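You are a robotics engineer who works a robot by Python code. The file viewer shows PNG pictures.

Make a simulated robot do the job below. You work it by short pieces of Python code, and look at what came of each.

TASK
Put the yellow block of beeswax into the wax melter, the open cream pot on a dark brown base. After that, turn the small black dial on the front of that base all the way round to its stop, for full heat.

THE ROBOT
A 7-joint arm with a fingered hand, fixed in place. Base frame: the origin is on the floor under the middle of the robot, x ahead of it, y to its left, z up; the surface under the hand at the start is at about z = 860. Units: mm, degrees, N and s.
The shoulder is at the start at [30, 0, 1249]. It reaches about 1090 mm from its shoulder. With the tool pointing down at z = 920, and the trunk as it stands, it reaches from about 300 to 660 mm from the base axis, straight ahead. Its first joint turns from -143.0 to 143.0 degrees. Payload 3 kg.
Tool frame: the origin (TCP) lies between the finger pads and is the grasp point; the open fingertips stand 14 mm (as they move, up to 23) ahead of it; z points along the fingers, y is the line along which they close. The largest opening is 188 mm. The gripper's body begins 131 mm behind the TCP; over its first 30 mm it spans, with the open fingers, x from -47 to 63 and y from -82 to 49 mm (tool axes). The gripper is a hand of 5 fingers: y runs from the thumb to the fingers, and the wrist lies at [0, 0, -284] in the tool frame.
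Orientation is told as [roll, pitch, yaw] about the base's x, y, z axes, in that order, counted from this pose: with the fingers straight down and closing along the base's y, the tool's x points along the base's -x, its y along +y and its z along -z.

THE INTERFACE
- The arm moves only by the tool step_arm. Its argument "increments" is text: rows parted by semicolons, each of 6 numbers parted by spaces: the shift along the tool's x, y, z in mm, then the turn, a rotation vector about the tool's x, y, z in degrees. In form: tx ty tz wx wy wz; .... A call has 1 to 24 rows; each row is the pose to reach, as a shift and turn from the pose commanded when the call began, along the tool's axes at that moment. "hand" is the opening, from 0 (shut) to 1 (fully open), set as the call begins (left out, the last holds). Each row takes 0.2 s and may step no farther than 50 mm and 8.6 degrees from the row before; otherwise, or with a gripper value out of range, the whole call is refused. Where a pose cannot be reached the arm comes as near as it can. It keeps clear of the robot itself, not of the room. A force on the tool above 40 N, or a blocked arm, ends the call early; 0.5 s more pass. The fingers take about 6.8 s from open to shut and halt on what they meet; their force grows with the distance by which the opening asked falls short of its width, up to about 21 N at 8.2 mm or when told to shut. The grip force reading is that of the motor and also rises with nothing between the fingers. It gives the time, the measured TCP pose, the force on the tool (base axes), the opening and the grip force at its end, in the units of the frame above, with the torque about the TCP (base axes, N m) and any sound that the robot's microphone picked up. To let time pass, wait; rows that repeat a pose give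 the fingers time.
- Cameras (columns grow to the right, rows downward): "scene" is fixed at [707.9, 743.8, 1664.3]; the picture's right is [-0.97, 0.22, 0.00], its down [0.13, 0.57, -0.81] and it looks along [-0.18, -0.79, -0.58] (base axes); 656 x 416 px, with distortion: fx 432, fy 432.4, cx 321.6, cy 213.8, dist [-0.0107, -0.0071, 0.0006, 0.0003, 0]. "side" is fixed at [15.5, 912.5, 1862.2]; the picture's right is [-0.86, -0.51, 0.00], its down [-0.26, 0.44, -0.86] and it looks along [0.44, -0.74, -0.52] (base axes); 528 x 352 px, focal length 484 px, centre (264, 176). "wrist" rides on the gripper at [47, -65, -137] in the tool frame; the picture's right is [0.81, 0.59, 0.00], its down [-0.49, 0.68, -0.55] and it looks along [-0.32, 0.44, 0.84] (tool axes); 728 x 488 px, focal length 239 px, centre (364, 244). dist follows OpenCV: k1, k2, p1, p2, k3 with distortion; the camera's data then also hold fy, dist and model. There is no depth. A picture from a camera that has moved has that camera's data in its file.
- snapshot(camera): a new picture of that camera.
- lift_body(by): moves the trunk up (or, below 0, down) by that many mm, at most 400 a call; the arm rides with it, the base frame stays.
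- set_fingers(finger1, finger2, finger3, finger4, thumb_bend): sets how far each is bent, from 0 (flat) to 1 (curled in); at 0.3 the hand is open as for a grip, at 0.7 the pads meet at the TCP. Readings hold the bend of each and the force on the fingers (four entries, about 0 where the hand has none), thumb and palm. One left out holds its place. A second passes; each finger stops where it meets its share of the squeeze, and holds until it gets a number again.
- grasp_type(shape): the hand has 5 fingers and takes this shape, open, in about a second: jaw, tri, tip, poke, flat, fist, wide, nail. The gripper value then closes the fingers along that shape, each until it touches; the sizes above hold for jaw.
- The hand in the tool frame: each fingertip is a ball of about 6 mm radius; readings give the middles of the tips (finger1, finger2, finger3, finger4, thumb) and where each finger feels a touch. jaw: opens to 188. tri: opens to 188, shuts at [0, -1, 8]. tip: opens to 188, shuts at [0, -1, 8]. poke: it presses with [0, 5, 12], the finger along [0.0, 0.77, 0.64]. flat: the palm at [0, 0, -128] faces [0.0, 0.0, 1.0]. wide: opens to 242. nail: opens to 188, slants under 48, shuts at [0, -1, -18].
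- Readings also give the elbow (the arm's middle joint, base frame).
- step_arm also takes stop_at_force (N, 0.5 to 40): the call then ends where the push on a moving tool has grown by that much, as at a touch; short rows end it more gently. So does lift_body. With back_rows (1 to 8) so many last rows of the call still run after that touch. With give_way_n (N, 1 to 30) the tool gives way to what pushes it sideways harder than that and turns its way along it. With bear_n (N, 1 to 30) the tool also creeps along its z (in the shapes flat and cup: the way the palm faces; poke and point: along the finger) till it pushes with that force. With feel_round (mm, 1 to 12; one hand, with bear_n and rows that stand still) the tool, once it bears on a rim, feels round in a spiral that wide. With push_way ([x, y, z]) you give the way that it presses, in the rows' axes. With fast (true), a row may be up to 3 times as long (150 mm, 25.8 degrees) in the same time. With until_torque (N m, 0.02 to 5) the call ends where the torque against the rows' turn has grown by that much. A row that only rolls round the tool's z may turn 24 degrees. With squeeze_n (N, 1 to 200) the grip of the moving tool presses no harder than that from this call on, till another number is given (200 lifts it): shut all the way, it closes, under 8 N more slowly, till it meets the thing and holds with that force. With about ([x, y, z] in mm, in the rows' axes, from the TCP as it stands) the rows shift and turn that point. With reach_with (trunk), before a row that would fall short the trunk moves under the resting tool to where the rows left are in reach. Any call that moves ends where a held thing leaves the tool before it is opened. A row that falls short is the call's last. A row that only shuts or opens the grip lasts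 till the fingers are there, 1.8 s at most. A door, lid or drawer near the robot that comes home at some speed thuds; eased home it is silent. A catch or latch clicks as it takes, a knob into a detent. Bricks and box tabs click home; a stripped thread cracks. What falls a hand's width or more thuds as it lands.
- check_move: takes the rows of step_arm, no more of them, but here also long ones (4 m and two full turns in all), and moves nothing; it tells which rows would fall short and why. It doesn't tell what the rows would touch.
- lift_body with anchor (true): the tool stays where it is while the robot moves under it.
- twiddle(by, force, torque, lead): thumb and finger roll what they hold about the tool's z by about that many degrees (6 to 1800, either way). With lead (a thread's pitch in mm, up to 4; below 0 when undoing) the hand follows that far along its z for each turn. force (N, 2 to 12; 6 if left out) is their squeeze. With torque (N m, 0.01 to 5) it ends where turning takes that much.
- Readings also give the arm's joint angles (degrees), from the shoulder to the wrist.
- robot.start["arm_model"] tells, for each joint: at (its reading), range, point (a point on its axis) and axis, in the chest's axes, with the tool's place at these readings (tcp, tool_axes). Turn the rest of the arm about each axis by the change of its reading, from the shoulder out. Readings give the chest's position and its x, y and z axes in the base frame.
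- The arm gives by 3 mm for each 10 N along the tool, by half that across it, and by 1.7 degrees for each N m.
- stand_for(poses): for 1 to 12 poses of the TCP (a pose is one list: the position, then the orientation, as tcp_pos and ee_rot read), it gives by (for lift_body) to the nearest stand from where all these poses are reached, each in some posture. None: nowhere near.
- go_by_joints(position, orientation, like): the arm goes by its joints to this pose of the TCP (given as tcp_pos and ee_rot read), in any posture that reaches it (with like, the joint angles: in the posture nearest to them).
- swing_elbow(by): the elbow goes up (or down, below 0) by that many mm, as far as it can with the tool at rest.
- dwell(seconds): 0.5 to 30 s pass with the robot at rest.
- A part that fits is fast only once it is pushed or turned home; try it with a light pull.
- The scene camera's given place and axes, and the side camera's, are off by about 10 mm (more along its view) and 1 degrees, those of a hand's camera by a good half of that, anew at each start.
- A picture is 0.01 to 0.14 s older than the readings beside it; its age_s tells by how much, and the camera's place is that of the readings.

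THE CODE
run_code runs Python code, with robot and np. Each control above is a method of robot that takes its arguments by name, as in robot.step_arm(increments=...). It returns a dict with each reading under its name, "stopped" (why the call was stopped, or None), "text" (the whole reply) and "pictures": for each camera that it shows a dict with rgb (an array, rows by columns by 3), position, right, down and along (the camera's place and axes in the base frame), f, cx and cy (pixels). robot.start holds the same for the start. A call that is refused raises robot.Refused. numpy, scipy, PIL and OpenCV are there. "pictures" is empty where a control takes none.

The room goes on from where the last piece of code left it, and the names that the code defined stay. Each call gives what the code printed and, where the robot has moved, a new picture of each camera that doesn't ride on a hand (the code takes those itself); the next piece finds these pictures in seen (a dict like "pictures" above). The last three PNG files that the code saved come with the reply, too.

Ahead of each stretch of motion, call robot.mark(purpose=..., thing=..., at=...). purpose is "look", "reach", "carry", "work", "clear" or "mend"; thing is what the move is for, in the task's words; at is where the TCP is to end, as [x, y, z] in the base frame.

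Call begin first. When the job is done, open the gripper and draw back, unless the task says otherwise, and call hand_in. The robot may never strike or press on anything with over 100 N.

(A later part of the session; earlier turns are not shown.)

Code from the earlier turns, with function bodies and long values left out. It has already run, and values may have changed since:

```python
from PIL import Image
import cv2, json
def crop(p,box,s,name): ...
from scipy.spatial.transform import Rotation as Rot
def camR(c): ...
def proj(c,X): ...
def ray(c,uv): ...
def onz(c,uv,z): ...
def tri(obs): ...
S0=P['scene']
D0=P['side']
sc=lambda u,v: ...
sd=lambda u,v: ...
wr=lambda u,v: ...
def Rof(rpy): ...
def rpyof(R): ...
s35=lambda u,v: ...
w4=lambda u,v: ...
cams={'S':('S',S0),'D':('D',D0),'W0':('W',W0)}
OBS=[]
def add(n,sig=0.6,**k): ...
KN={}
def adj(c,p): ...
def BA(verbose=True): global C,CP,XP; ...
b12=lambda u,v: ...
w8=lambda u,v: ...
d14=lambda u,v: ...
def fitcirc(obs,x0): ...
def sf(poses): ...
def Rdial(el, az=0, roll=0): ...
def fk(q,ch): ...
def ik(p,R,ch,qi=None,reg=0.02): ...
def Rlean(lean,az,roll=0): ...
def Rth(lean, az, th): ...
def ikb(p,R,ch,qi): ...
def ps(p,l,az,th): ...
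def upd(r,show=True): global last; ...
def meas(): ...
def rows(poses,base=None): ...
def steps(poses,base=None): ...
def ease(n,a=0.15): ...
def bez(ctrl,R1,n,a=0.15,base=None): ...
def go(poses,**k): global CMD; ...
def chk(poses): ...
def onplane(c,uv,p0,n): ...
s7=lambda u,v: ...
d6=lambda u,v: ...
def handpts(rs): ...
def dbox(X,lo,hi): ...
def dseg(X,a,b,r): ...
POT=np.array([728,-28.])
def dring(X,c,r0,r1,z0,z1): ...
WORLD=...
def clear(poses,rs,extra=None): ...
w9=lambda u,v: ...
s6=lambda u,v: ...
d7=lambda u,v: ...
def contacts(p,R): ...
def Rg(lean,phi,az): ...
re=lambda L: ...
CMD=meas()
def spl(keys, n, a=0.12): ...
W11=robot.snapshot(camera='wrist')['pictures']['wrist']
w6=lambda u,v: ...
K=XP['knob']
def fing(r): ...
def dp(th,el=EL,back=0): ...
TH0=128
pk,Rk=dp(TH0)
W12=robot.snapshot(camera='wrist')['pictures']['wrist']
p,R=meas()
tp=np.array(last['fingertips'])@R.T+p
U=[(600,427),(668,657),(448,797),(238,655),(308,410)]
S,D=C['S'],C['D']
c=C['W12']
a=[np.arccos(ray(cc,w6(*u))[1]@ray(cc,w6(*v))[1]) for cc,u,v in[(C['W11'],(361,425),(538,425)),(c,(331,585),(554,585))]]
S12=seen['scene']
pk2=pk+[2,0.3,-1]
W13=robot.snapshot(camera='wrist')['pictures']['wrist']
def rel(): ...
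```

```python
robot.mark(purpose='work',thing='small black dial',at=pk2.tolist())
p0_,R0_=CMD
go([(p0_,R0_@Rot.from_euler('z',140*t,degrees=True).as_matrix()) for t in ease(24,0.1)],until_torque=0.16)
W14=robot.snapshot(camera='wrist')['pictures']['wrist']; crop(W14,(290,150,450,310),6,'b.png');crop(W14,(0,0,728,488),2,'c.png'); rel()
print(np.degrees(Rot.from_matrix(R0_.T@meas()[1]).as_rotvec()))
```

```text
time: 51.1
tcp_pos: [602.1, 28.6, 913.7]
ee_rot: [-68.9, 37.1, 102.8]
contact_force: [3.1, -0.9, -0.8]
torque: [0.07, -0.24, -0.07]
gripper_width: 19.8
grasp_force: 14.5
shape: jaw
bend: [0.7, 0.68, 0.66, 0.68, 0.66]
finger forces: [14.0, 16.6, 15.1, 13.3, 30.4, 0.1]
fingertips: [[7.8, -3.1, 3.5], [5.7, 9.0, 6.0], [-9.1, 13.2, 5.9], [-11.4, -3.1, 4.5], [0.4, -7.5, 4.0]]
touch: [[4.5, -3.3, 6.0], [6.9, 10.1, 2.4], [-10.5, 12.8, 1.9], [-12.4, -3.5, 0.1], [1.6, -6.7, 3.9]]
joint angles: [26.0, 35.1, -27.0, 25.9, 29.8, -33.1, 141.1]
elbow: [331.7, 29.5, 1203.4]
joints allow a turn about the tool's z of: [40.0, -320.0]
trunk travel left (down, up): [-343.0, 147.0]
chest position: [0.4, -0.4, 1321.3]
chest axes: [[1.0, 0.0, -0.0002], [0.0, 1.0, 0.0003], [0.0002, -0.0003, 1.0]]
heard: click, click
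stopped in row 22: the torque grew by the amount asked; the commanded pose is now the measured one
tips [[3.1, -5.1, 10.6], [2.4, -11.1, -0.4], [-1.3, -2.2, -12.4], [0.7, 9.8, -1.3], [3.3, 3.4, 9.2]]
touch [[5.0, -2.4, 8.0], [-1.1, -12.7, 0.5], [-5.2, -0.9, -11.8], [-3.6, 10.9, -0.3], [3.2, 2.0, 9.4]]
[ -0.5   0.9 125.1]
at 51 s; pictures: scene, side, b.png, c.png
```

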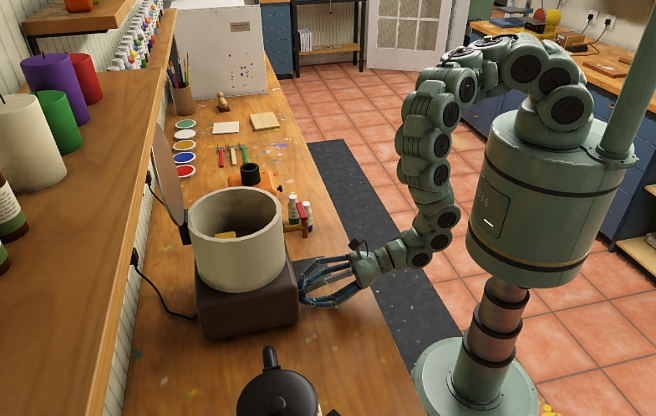

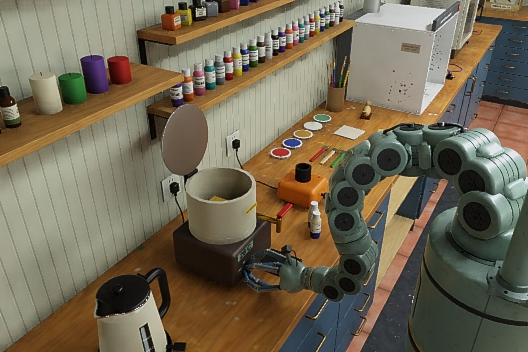

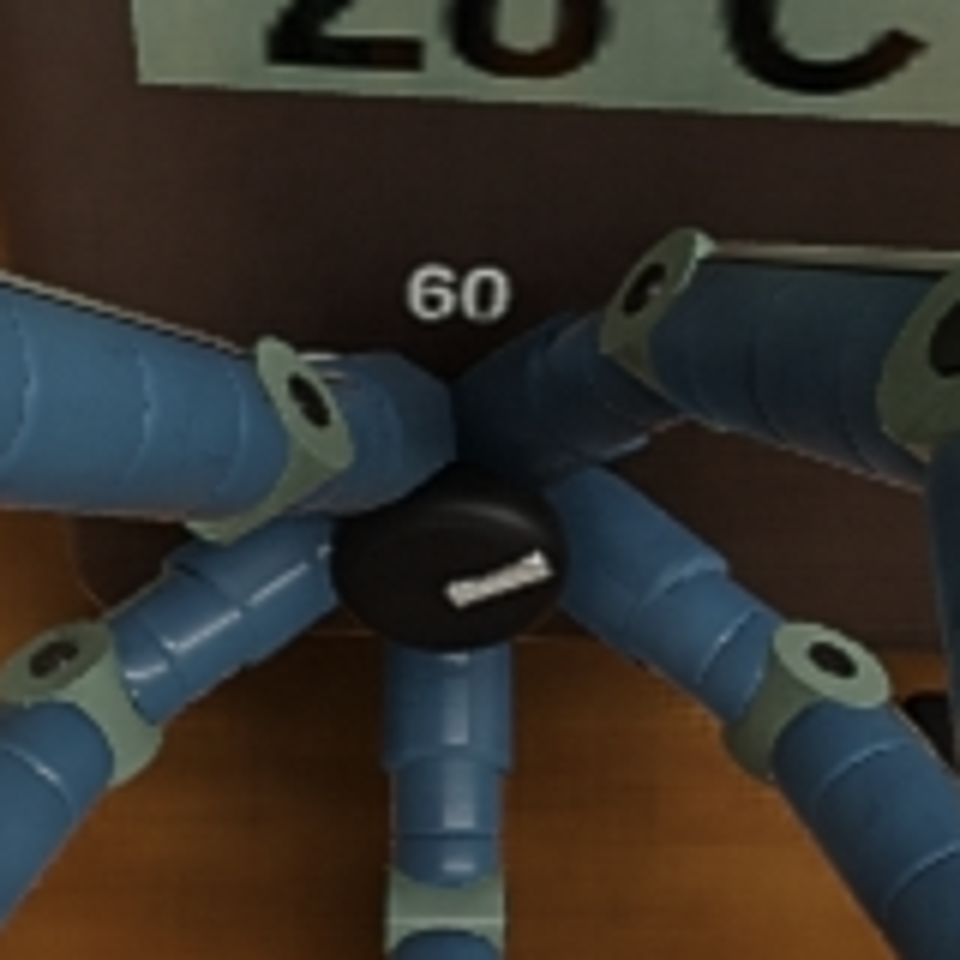

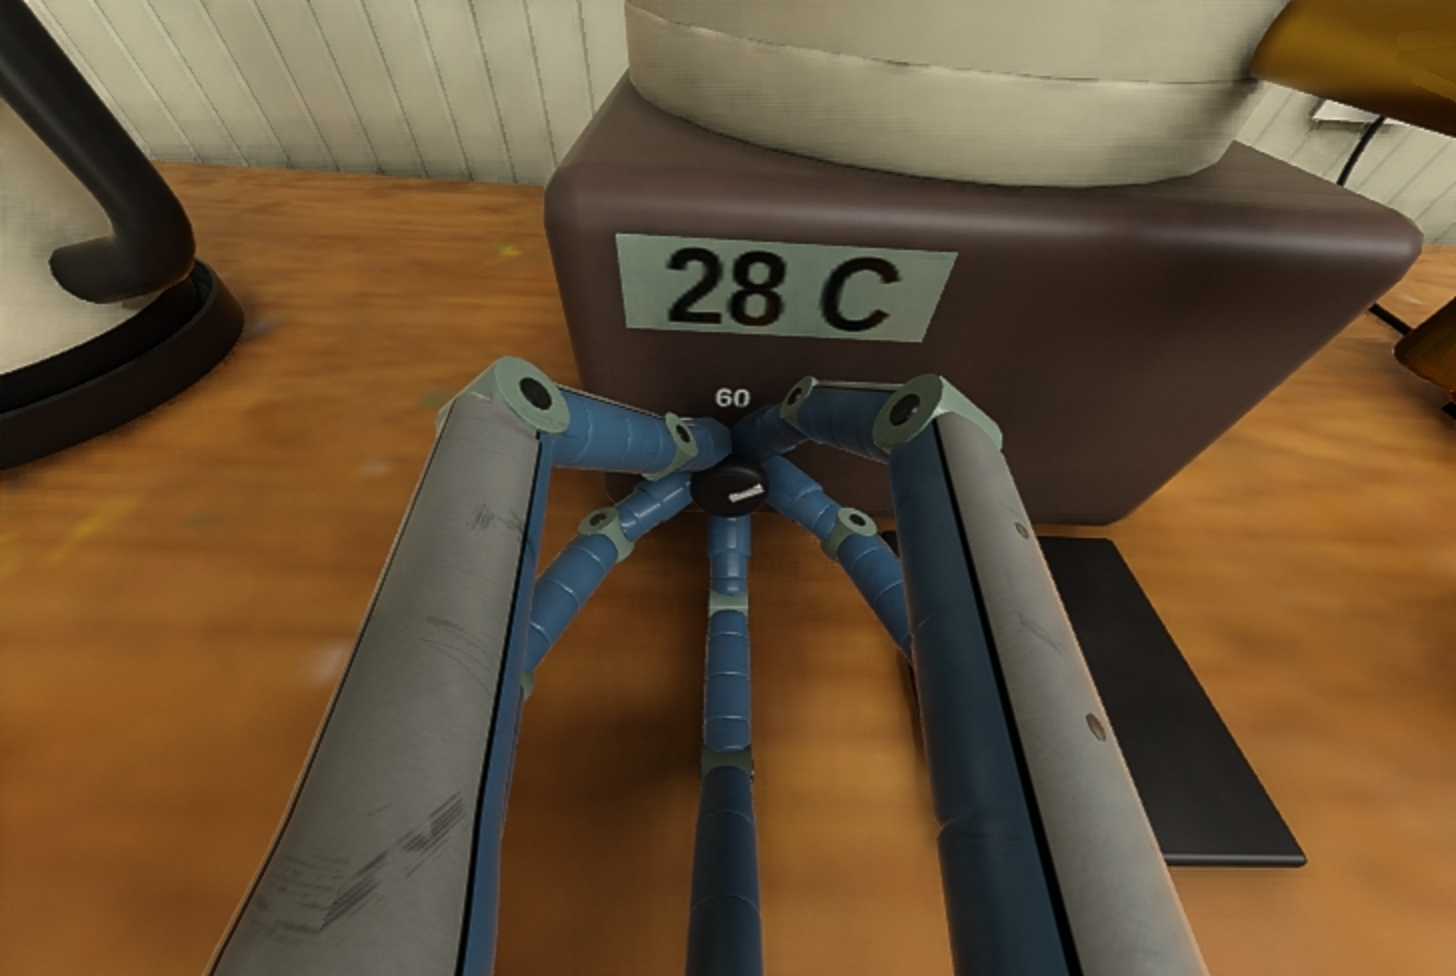

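```python
def rect(Wi,x,cen,name=None,half=45,s=10):
    c=adj(Wi,CP['W']); g=np.arange(-half,half,1/s); Y,Z=np.meshgrid(-g,-g)
    uv=proj(c,np.c_[np.full(Y.size,x),Y.ravel()+cen[1],Z.ravel()+cen[2]])-0.5
    im=cv2.remap(np.asarray(Wi['rgb']).astype(np.uint8),uv[:,0].reshape(Y.shape).astype('f4'),uv[:,1].reshape(Y.shape).astype('f4'),cv2.INTER_CUBIC)
    m=(im.min(2)>120)&(np.hypot(Y,Z)<14); n,l,st_,_=cv2.connectedComponentsWithStats(m.astype('u1')); m=l==1+st_[1:,4].argmax()
    q=np.c_[-Y[m],Z[m]]; v=np.linalg.eigh(np.cov(q.T))[1][:,1]; v*=np.sign(v[1])
    return im,np.degrees(np.arctan2(*v)),q.mean(0)
K=XP['knob']
ims=[]
for Wi,x in [(W11,599),(W12,599),(W13,599),(W14,595)]:
    im,a,m=rect(Wi,x,K); print(round(a,1),m); ims.append(im)
Image.fromarray(np.hstack([ims[1],ims[3]])).resize((1400,700)).save('a.png')
S14,D14=seen['scene'],seen['side']
def shift(A,B,box):
    x0,y0,x1,y1=box; a=cv2.cvtColor(np.asarray(A['rgb']).astype('u1'),cv2.COLOR_RGB2GRAY)[y0:y1,x0:x1].astype('f4'); b=cv2.cvtColor(np.asarray(B['rgb']).astype('u1'),cv2.COLOR_RGB2GRAY)[y0:y1,x0:x1].astype('f4')
    return cv2.findTransformECC(a,b,np.eye(2,3,dtype='f4'),cv2.MOTION_TRANSLATION)[1][:,2]
print(shift(S0,S14,(190,320,225,345)),shift(S0,S14,(280,312,305,335)),shift(S0,S14,(184,240,215,290)),shift(D0,D14,(168,222,200,255)),shift(D0,D14,(240,165,262,195)))
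c=adj(W14,CP['W']); print(onz(c,wr(958,253),XP['dsp1'][2])-XP['dsp1'],onz(c,wr(922,342),XP['dspb'][2])-XP['dspb'],onz(c,wr(616,234),XP['dsp1'][2])-XP['dsp1'])
```

```text
-59.9 [-4.   3.6]
-60.3 [-5.2  2.6]
-59.6 [-5.1  2.3]
55.7 [7. 1.]
[ 2.1 -0.2] [ 1.5 -0.3] [ 1.9 -0.1] [1.  0.5] [1.  0.2]
[-6.2 -0.1  0. ] [-6.1 -1.3  0. ] [-9.  78.9  0. ]
at 51 s; pictures: a.png
```

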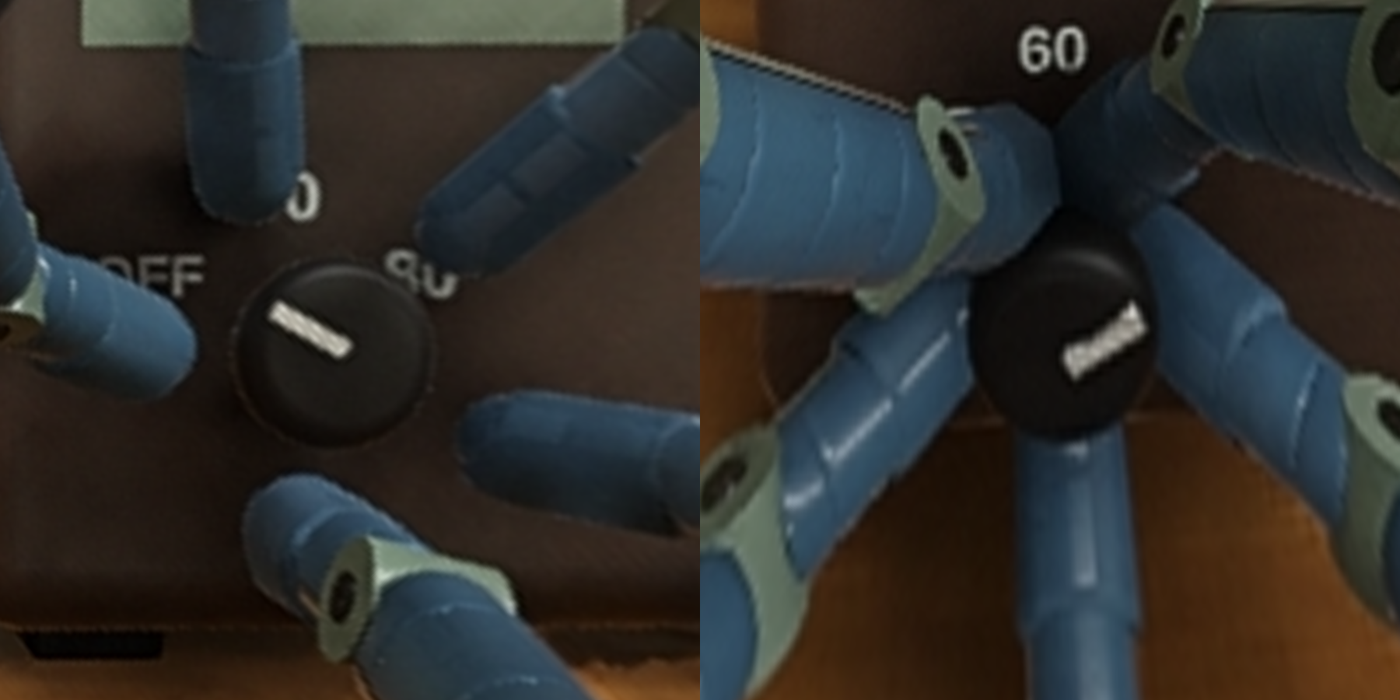

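```python
c=adj(W14,CP['W']); A,B=[onplane(c,wr(*u),[614,0,0],np.array([1.,0,0])) for u in[(627,327),(922,342)]]; print('display edge tilt',np.degrees(np.arctan2(B[2]-A[2],A[1]-B[1])))
robot.mark(purpose='work',thing='small black dial',at=last['tcp_pos'])
p1_,R1_=CMD
go([(p1_,R1_@Rot.from_euler('z',1.5*k,degrees=True).as_matrix()) for k in range(1,9)],until_torque=0.2)
W15=robot.snapshot(camera='wrist')['pictures']['wrist']; rel()
print(np.degrees(Rot.from_matrix(R0_.T@meas()[1]).as_rotvec()))
im,a,m=rect(W15,594,K);print(a,m);Image.fromarray(im).save('a.png')
```

```text
display edge tilt 0.9142808410518319
time: 52.4
tcp_pos: [602.1, 28.6, 913.5]
ee_rot: [-70.1, 34.1, 101.2]
contact_force: [1.2, -0.9, 0.2]
torque: [-0.12, -0.25, 0.03]
gripper_width: 19.8
grasp_force: 13.9
shape: jaw
bend: [0.7, 0.68, 0.66, 0.68, 0.66]
finger forces: [16.5, 15.6, 15.7, 11.7, 27.7, 0.1]
fingertips: [[7.8, -3.1, 3.5], [6.4, 8.9, 6.1], [-9.1, 13.2, 5.9], [-11.0, -3.1, 5.0], [0.4, -7.5, 4.0]]
touch: [[5.4, -3.3, 6.8], [7.1, 11.6, 1.6], [-10.5, 13.9, 2.1], [-12.4, -2.2, -0.2], [2.1, -7.5, 4.5]]
joint angles: [27.1, 35.3, -27.2, 25.8, 29.2, -33.2, 143.4]
elbow: [335.0, 25.9, 1202.0]
joints allow a turn about the tool's z of: [40.0, -320.0]
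trunk travel left (down, up): [-344.0, 146.0]
chest position: [0.3, -0.1, 1321.2]
chest axes: [[1.0, 0.0, -0.0001], [0.0, 1.0, 0.0001], [0.0001, -0.0001, 1.0]]
stopped in row 4: the torque grew by the amount asked; the commanded pose is now the measured one
tips [[3.0, -5.5, 10.2], [2.5, -11.4, -0.7], [-1.2, -1.3, -12.7], [1.4, 9.7, -0.8], [3.3, 3.1, 9.3]]
touch [[5.8, -3.5, 8.0], [-2.3, -13.5, -1.1], [-5.2, -0.6, -12.9], [-4.0, 10.4, -0.8], [4.1, 1.7, 10.1]]
[ -0.6   1.3 128.3]
59.29902597621601 [6.9 3.3]
at 52 s; pictures: scene, side, a.png
```

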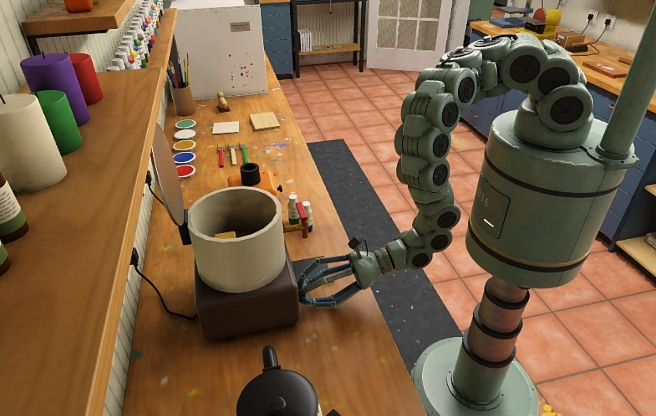

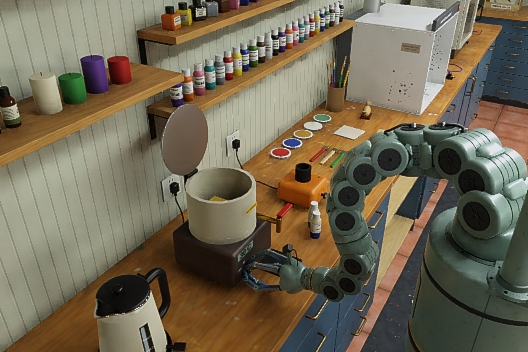

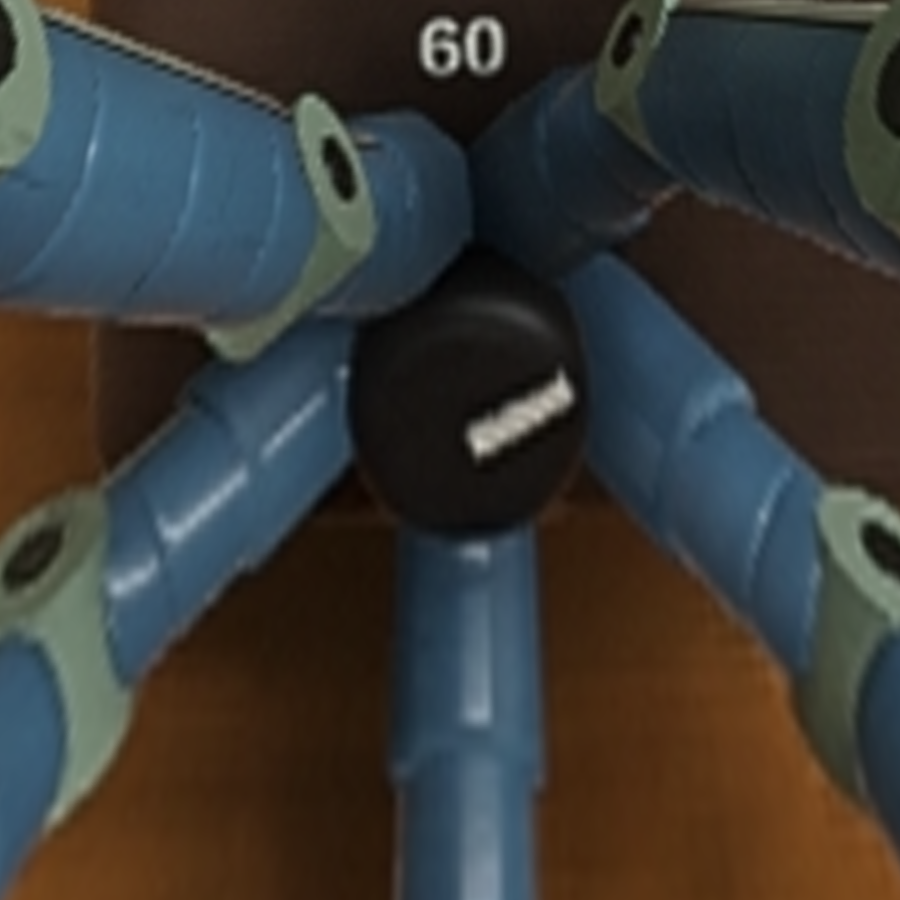

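```python
p1_,R1_=CMD
pa=[(p1_+[-d,0,z],R1_) for d,z in[(0.8,0),(2.5,0),(5,0),(7.5,0),(9.5,0),(12,0),(16,0.5),(24,3),(35,7),(44,11),(48,13)]]
t=robot.check_move(increments=rows(pa))['text'];print(t)
if t.startswith('every'):
    robot.mark(purpose='clear',thing='small black dial',at=pa[-1][0].tolist())
    go(pa,hand=0.2)
    W16=robot.snapshot(camera='wrist')['pictures']['wrist']; crop(W16,(200,60,520,330),4,'c.png')
    im,a,m=rect(W16,594,K);print(a,m);Image.fromarray(im).save('a.png')
```

```text
every row is in reach
fingertips at the last pose, as now bent (base frame): [[560.0, 24.0, 932.0], [559.0, 17.0, 921.0], [557.0, 28.0, 909.0], [558.0, 39.0, 921.0], [560.0, 33.0, 931.0]]
time: 55.8
tcp_pos: [554.4, 27.9, 926.6]
ee_rot: [-69.6, 33.9, 101.5]
contact_force: [-0.4, 0.7, 0.2]
torque: [0.01, 0.0, 0.02]
gripper_width: 37.6
grasp_force: 0.0
shape: jaw
bend: [0.62, 0.62, 0.62, 0.62, 0.62]
finger forces: [0.0, 0.1, 0.1, 0.1, 0.1, 0.0]
fingertips: [[23.7, -8.1, 7.8], [14.6, 20.6, 8.5], [-15.1, 21.0, 8.4], [-24.4, -8.4, 8.1], [0.1, -25.2, 6.9]]
joint angles: [20.8, 34.8, -32.2, 28.9, 46.5, -34.9, 157.7]
elbow: [304.1, 76.1, 1211.9]
joints allow a turn about the tool's z of: [20.0, -330.0]
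trunk travel left (down, up): [-344.0, 146.0]
chest position: [0.0, -0.0, 1320.9]
chest axes: [[1.0, 0.0, 0.0001], [0.0, 1.0, 0.0], [-0.0001, 0.0, 1.0]]
58.866992321667944 [7.6 1.7]
at 56 s; pictures: scene, side, c.png, a.png
```

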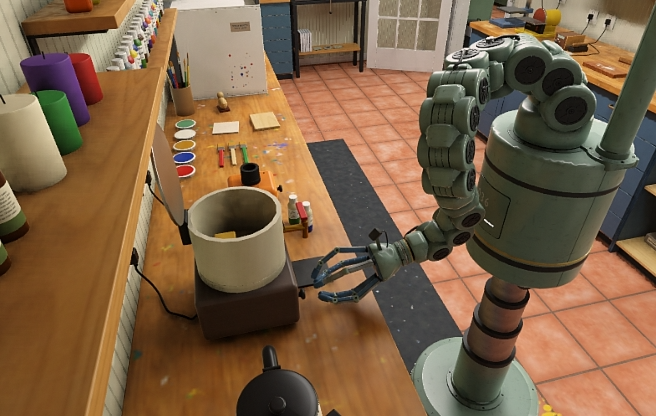

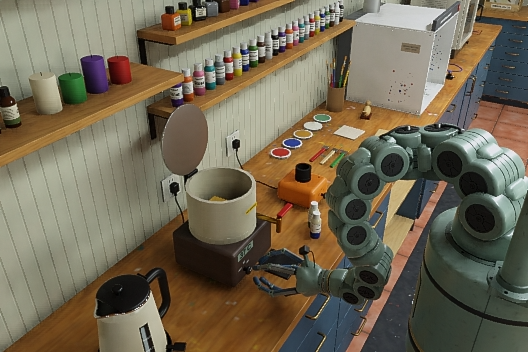

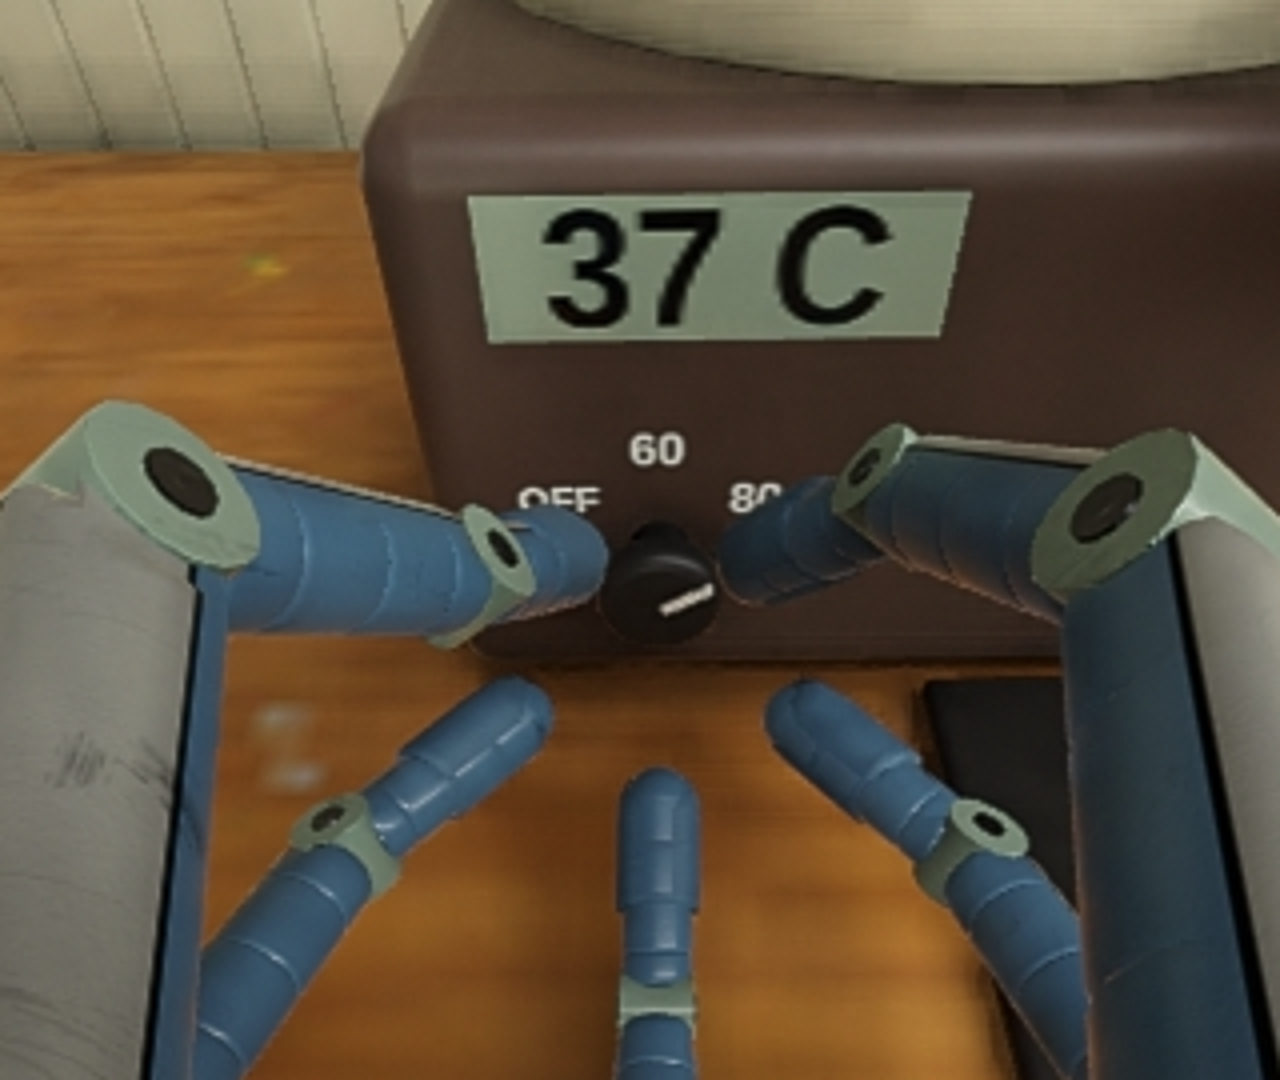

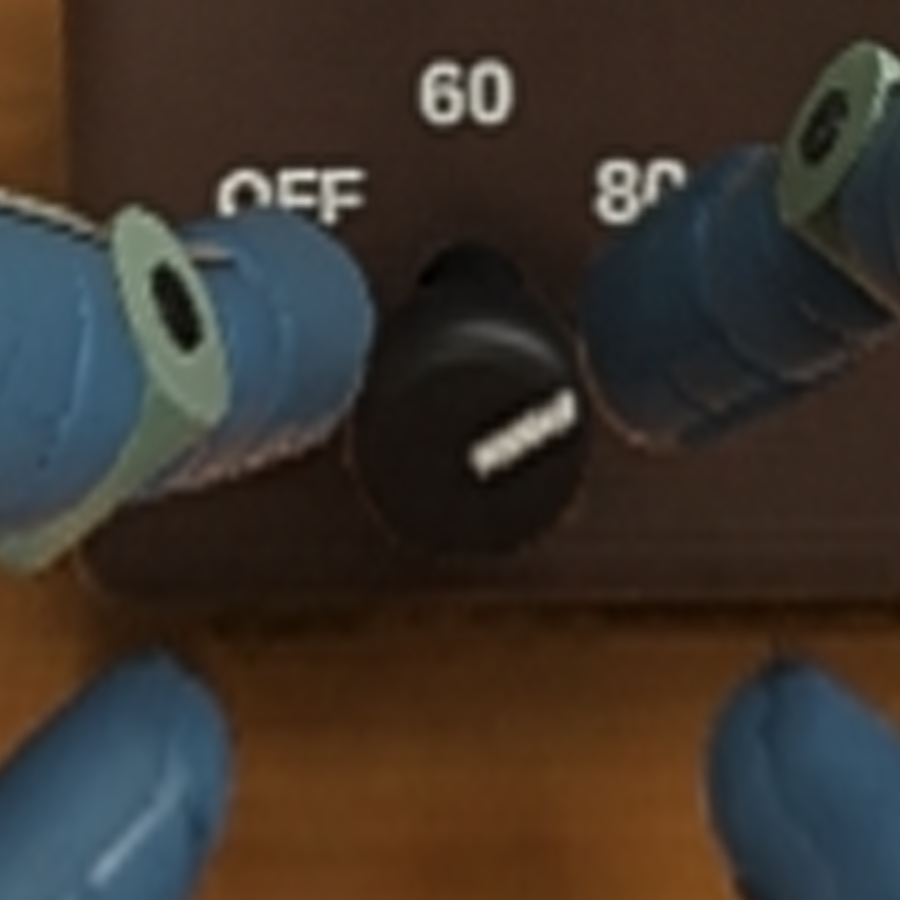

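```python
POT[0]-=6
WORLD['base']=lambda X:dbox(X,[612,-135,860],[836,76.5,992]); WORLD['tap']=lambda X:dbox(X,[549,-158,980],[640,-72,1052])
p,R=CMD
pa=spl([[*p,17.5,0,0],[550,55,972,36,0,4],[530,100,1025,58,0,10],[495,130,1070,75,0,15]],16,a=0.2)
print(clear(pa[:6],42),clear(pa[6:],75),steps(pa))
t=robot.check_move(increments=rows(pa))['text'];print(t)
if t.startswith('every'):
    robot.mark(purpose='clear',thing='wax melter',at=[495,130,1070])
    go(pa,hand=0.7)
    W17=robot.snapshot(camera='wrist')['pictures']['wrist']; crop(W17,(0,0,728,488),2,'c.png')
    Sf=robot.snapshot(camera='scene')['pictures']['scene'];Df=robot.snapshot(camera='side')['pictures']['side']
    Image.fromarray(np.hstack([np.asarray(x['rgb']).astype('u1')[95:352,85:340] for x in(D0,Df)])).resize((1530,771),Image.BICUBIC).save('a.png')
```

```text
{'pot': (51.1, 3, 'f1.2'), 'base': (28.7, 4, 'f1.2'), 'tap': (55.0, 0, 'f1.1'), 'table': (6.1, 0, 'f3.1'), 'mat': (41.8, 0, 'f2.1')} {'pot': (34.7, 0, 'f1.2'), 'base': (34.0, 0, 'f1.2'), 'tap': (54.9, 0, 'f2.1'), 'table': (59.1, 0, 'f3.2')} (np.float64(16.947092761023402), np.float64(4.646885724372208))
every row is in reach
fingertips at the last pose, as now bent (base frame): [[521.0, 120.0, 1070.0], [498.0, 104.0, 1063.0], [475.0, 122.0, 1057.0], [486.0, 150.0, 1060.0], [514.0, 148.0, 1068.0]]
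time: 61.0
tcp_pos: [494.5, 130.3, 1069.9]
ee_rot: [-9.9, 11.1, 139.9]
contact_force: [0.0, -0.3, 0.8]
torque: [0.01, 0.01, 0.0]
gripper_width: 126.6
grasp_force: 0.0
shape: jaw
bend: [0.42, 0.42, 0.42, 0.42, 0.44]
finger forces: [0.0, 0.0, 0.0, 0.1, 0.1, 0.1]
fingertips: [[67.3, -21.7, 7.2], [41.7, 57.9, 7.5], [-42.2, 58.3, 8.4], [-67.9, -22.1, 7.9], [0.2, -71.7, 7.5]]
joint angles: [-15.8, 12.6, -5.2, 28.7, 12.9, 4.4, 140.1]
elbow: [324.9, 118.9, 1563.2]
joints allow a turn about the tool's z of: [60.0, -360.0]
trunk travel left (down, up): [-344.0, 146.0]
chest position: [-0.0, -0.4, 1320.9]
chest axes: [[1.0, 0.0, 0.0], [0.0, 1.0, -0.0001], [0.0, 0.0001, 1.0]]
at 61 s; pictures: scene, side, c.png, a.png
```

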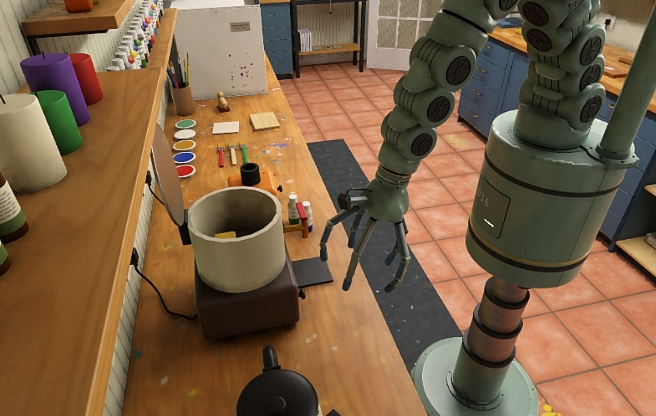

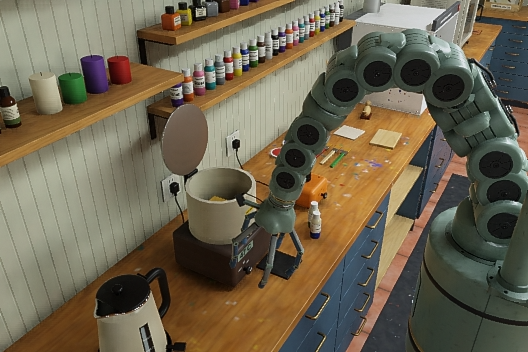

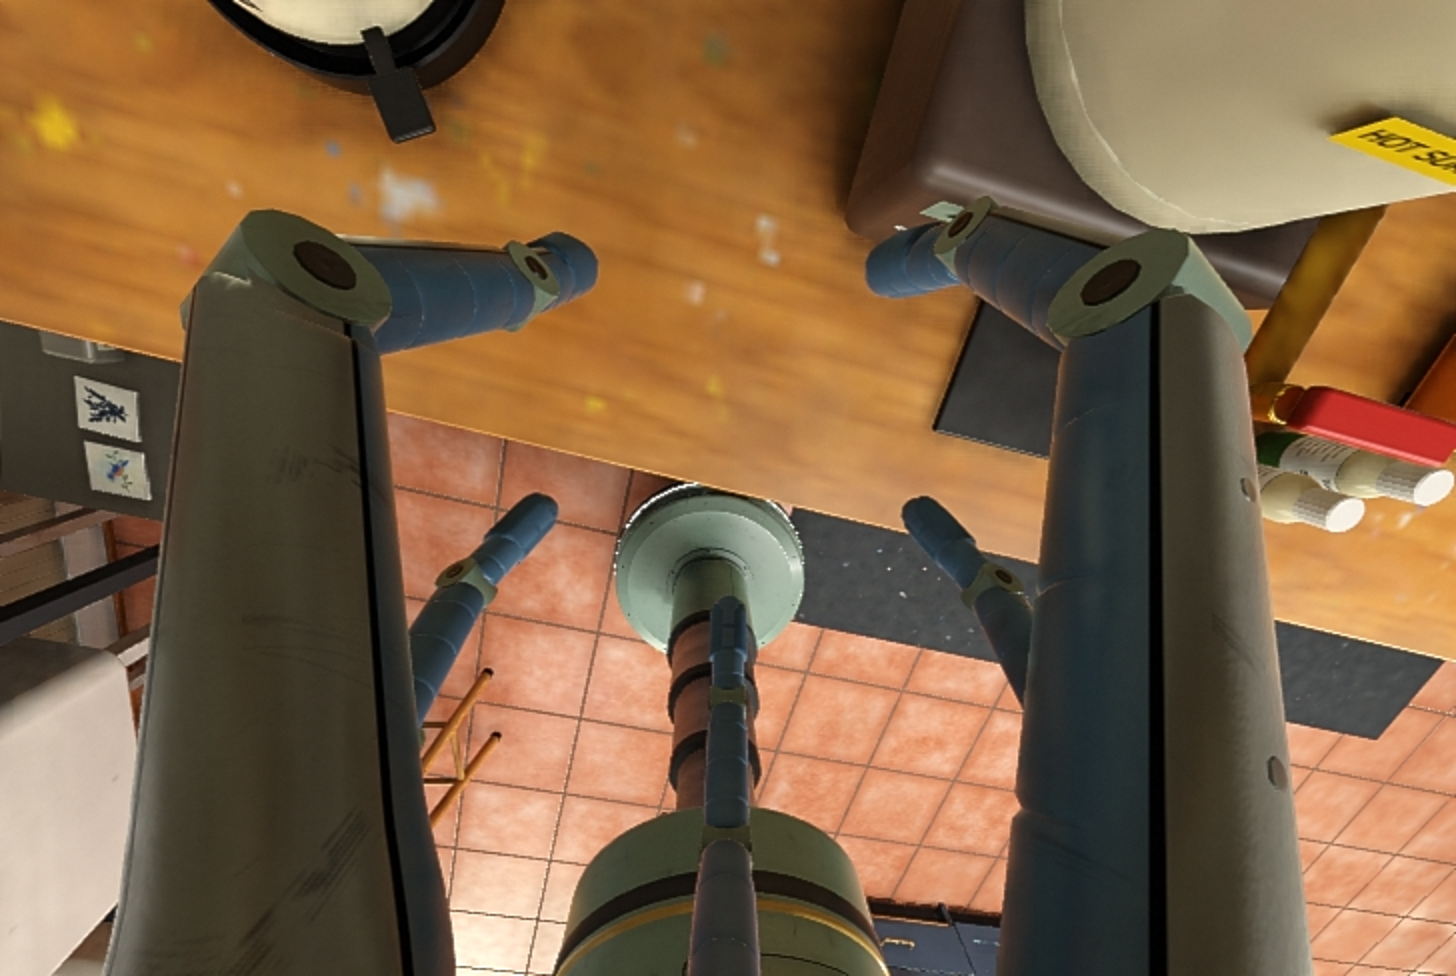

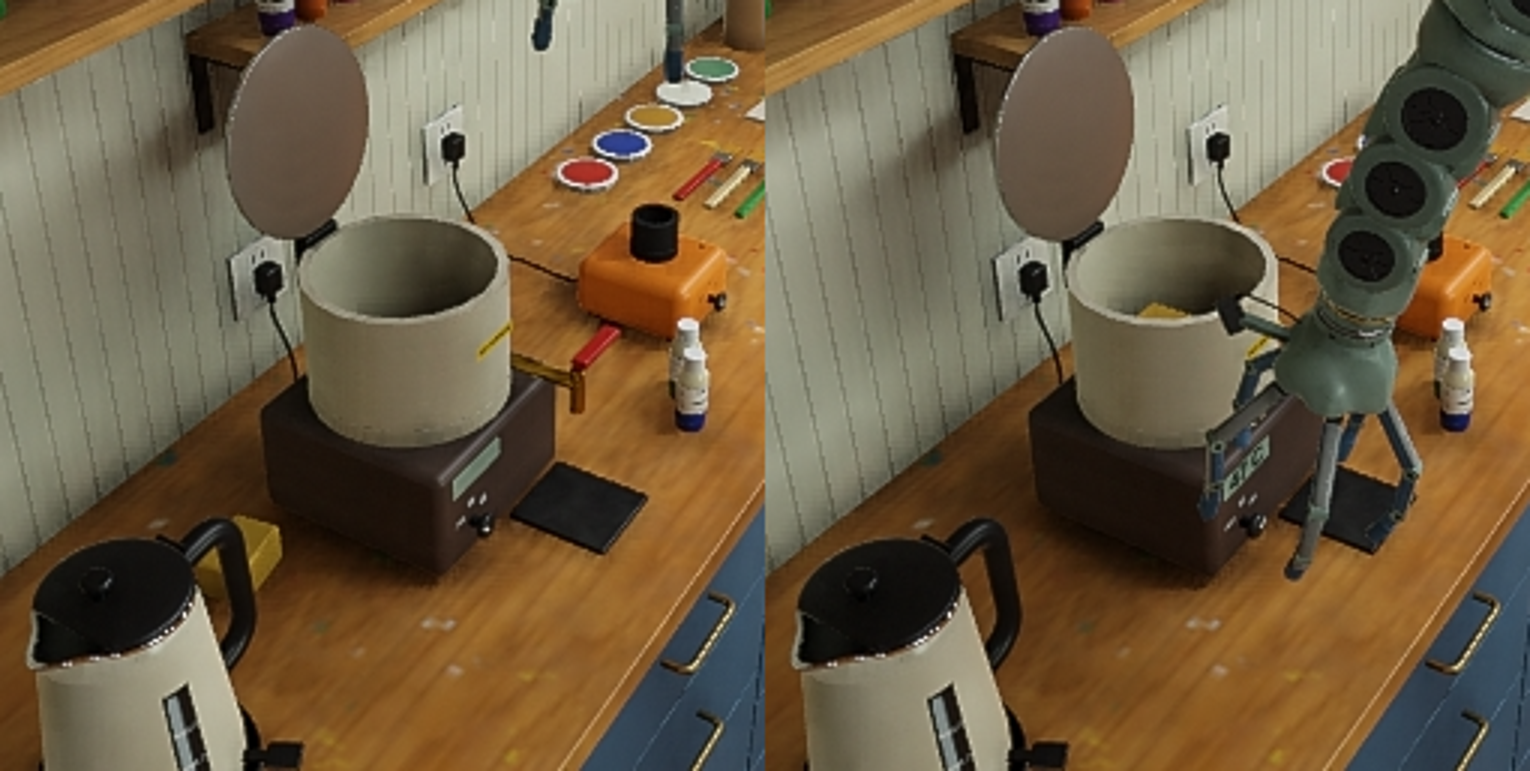

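Request:
hand_in()

```text
Handed in.
```

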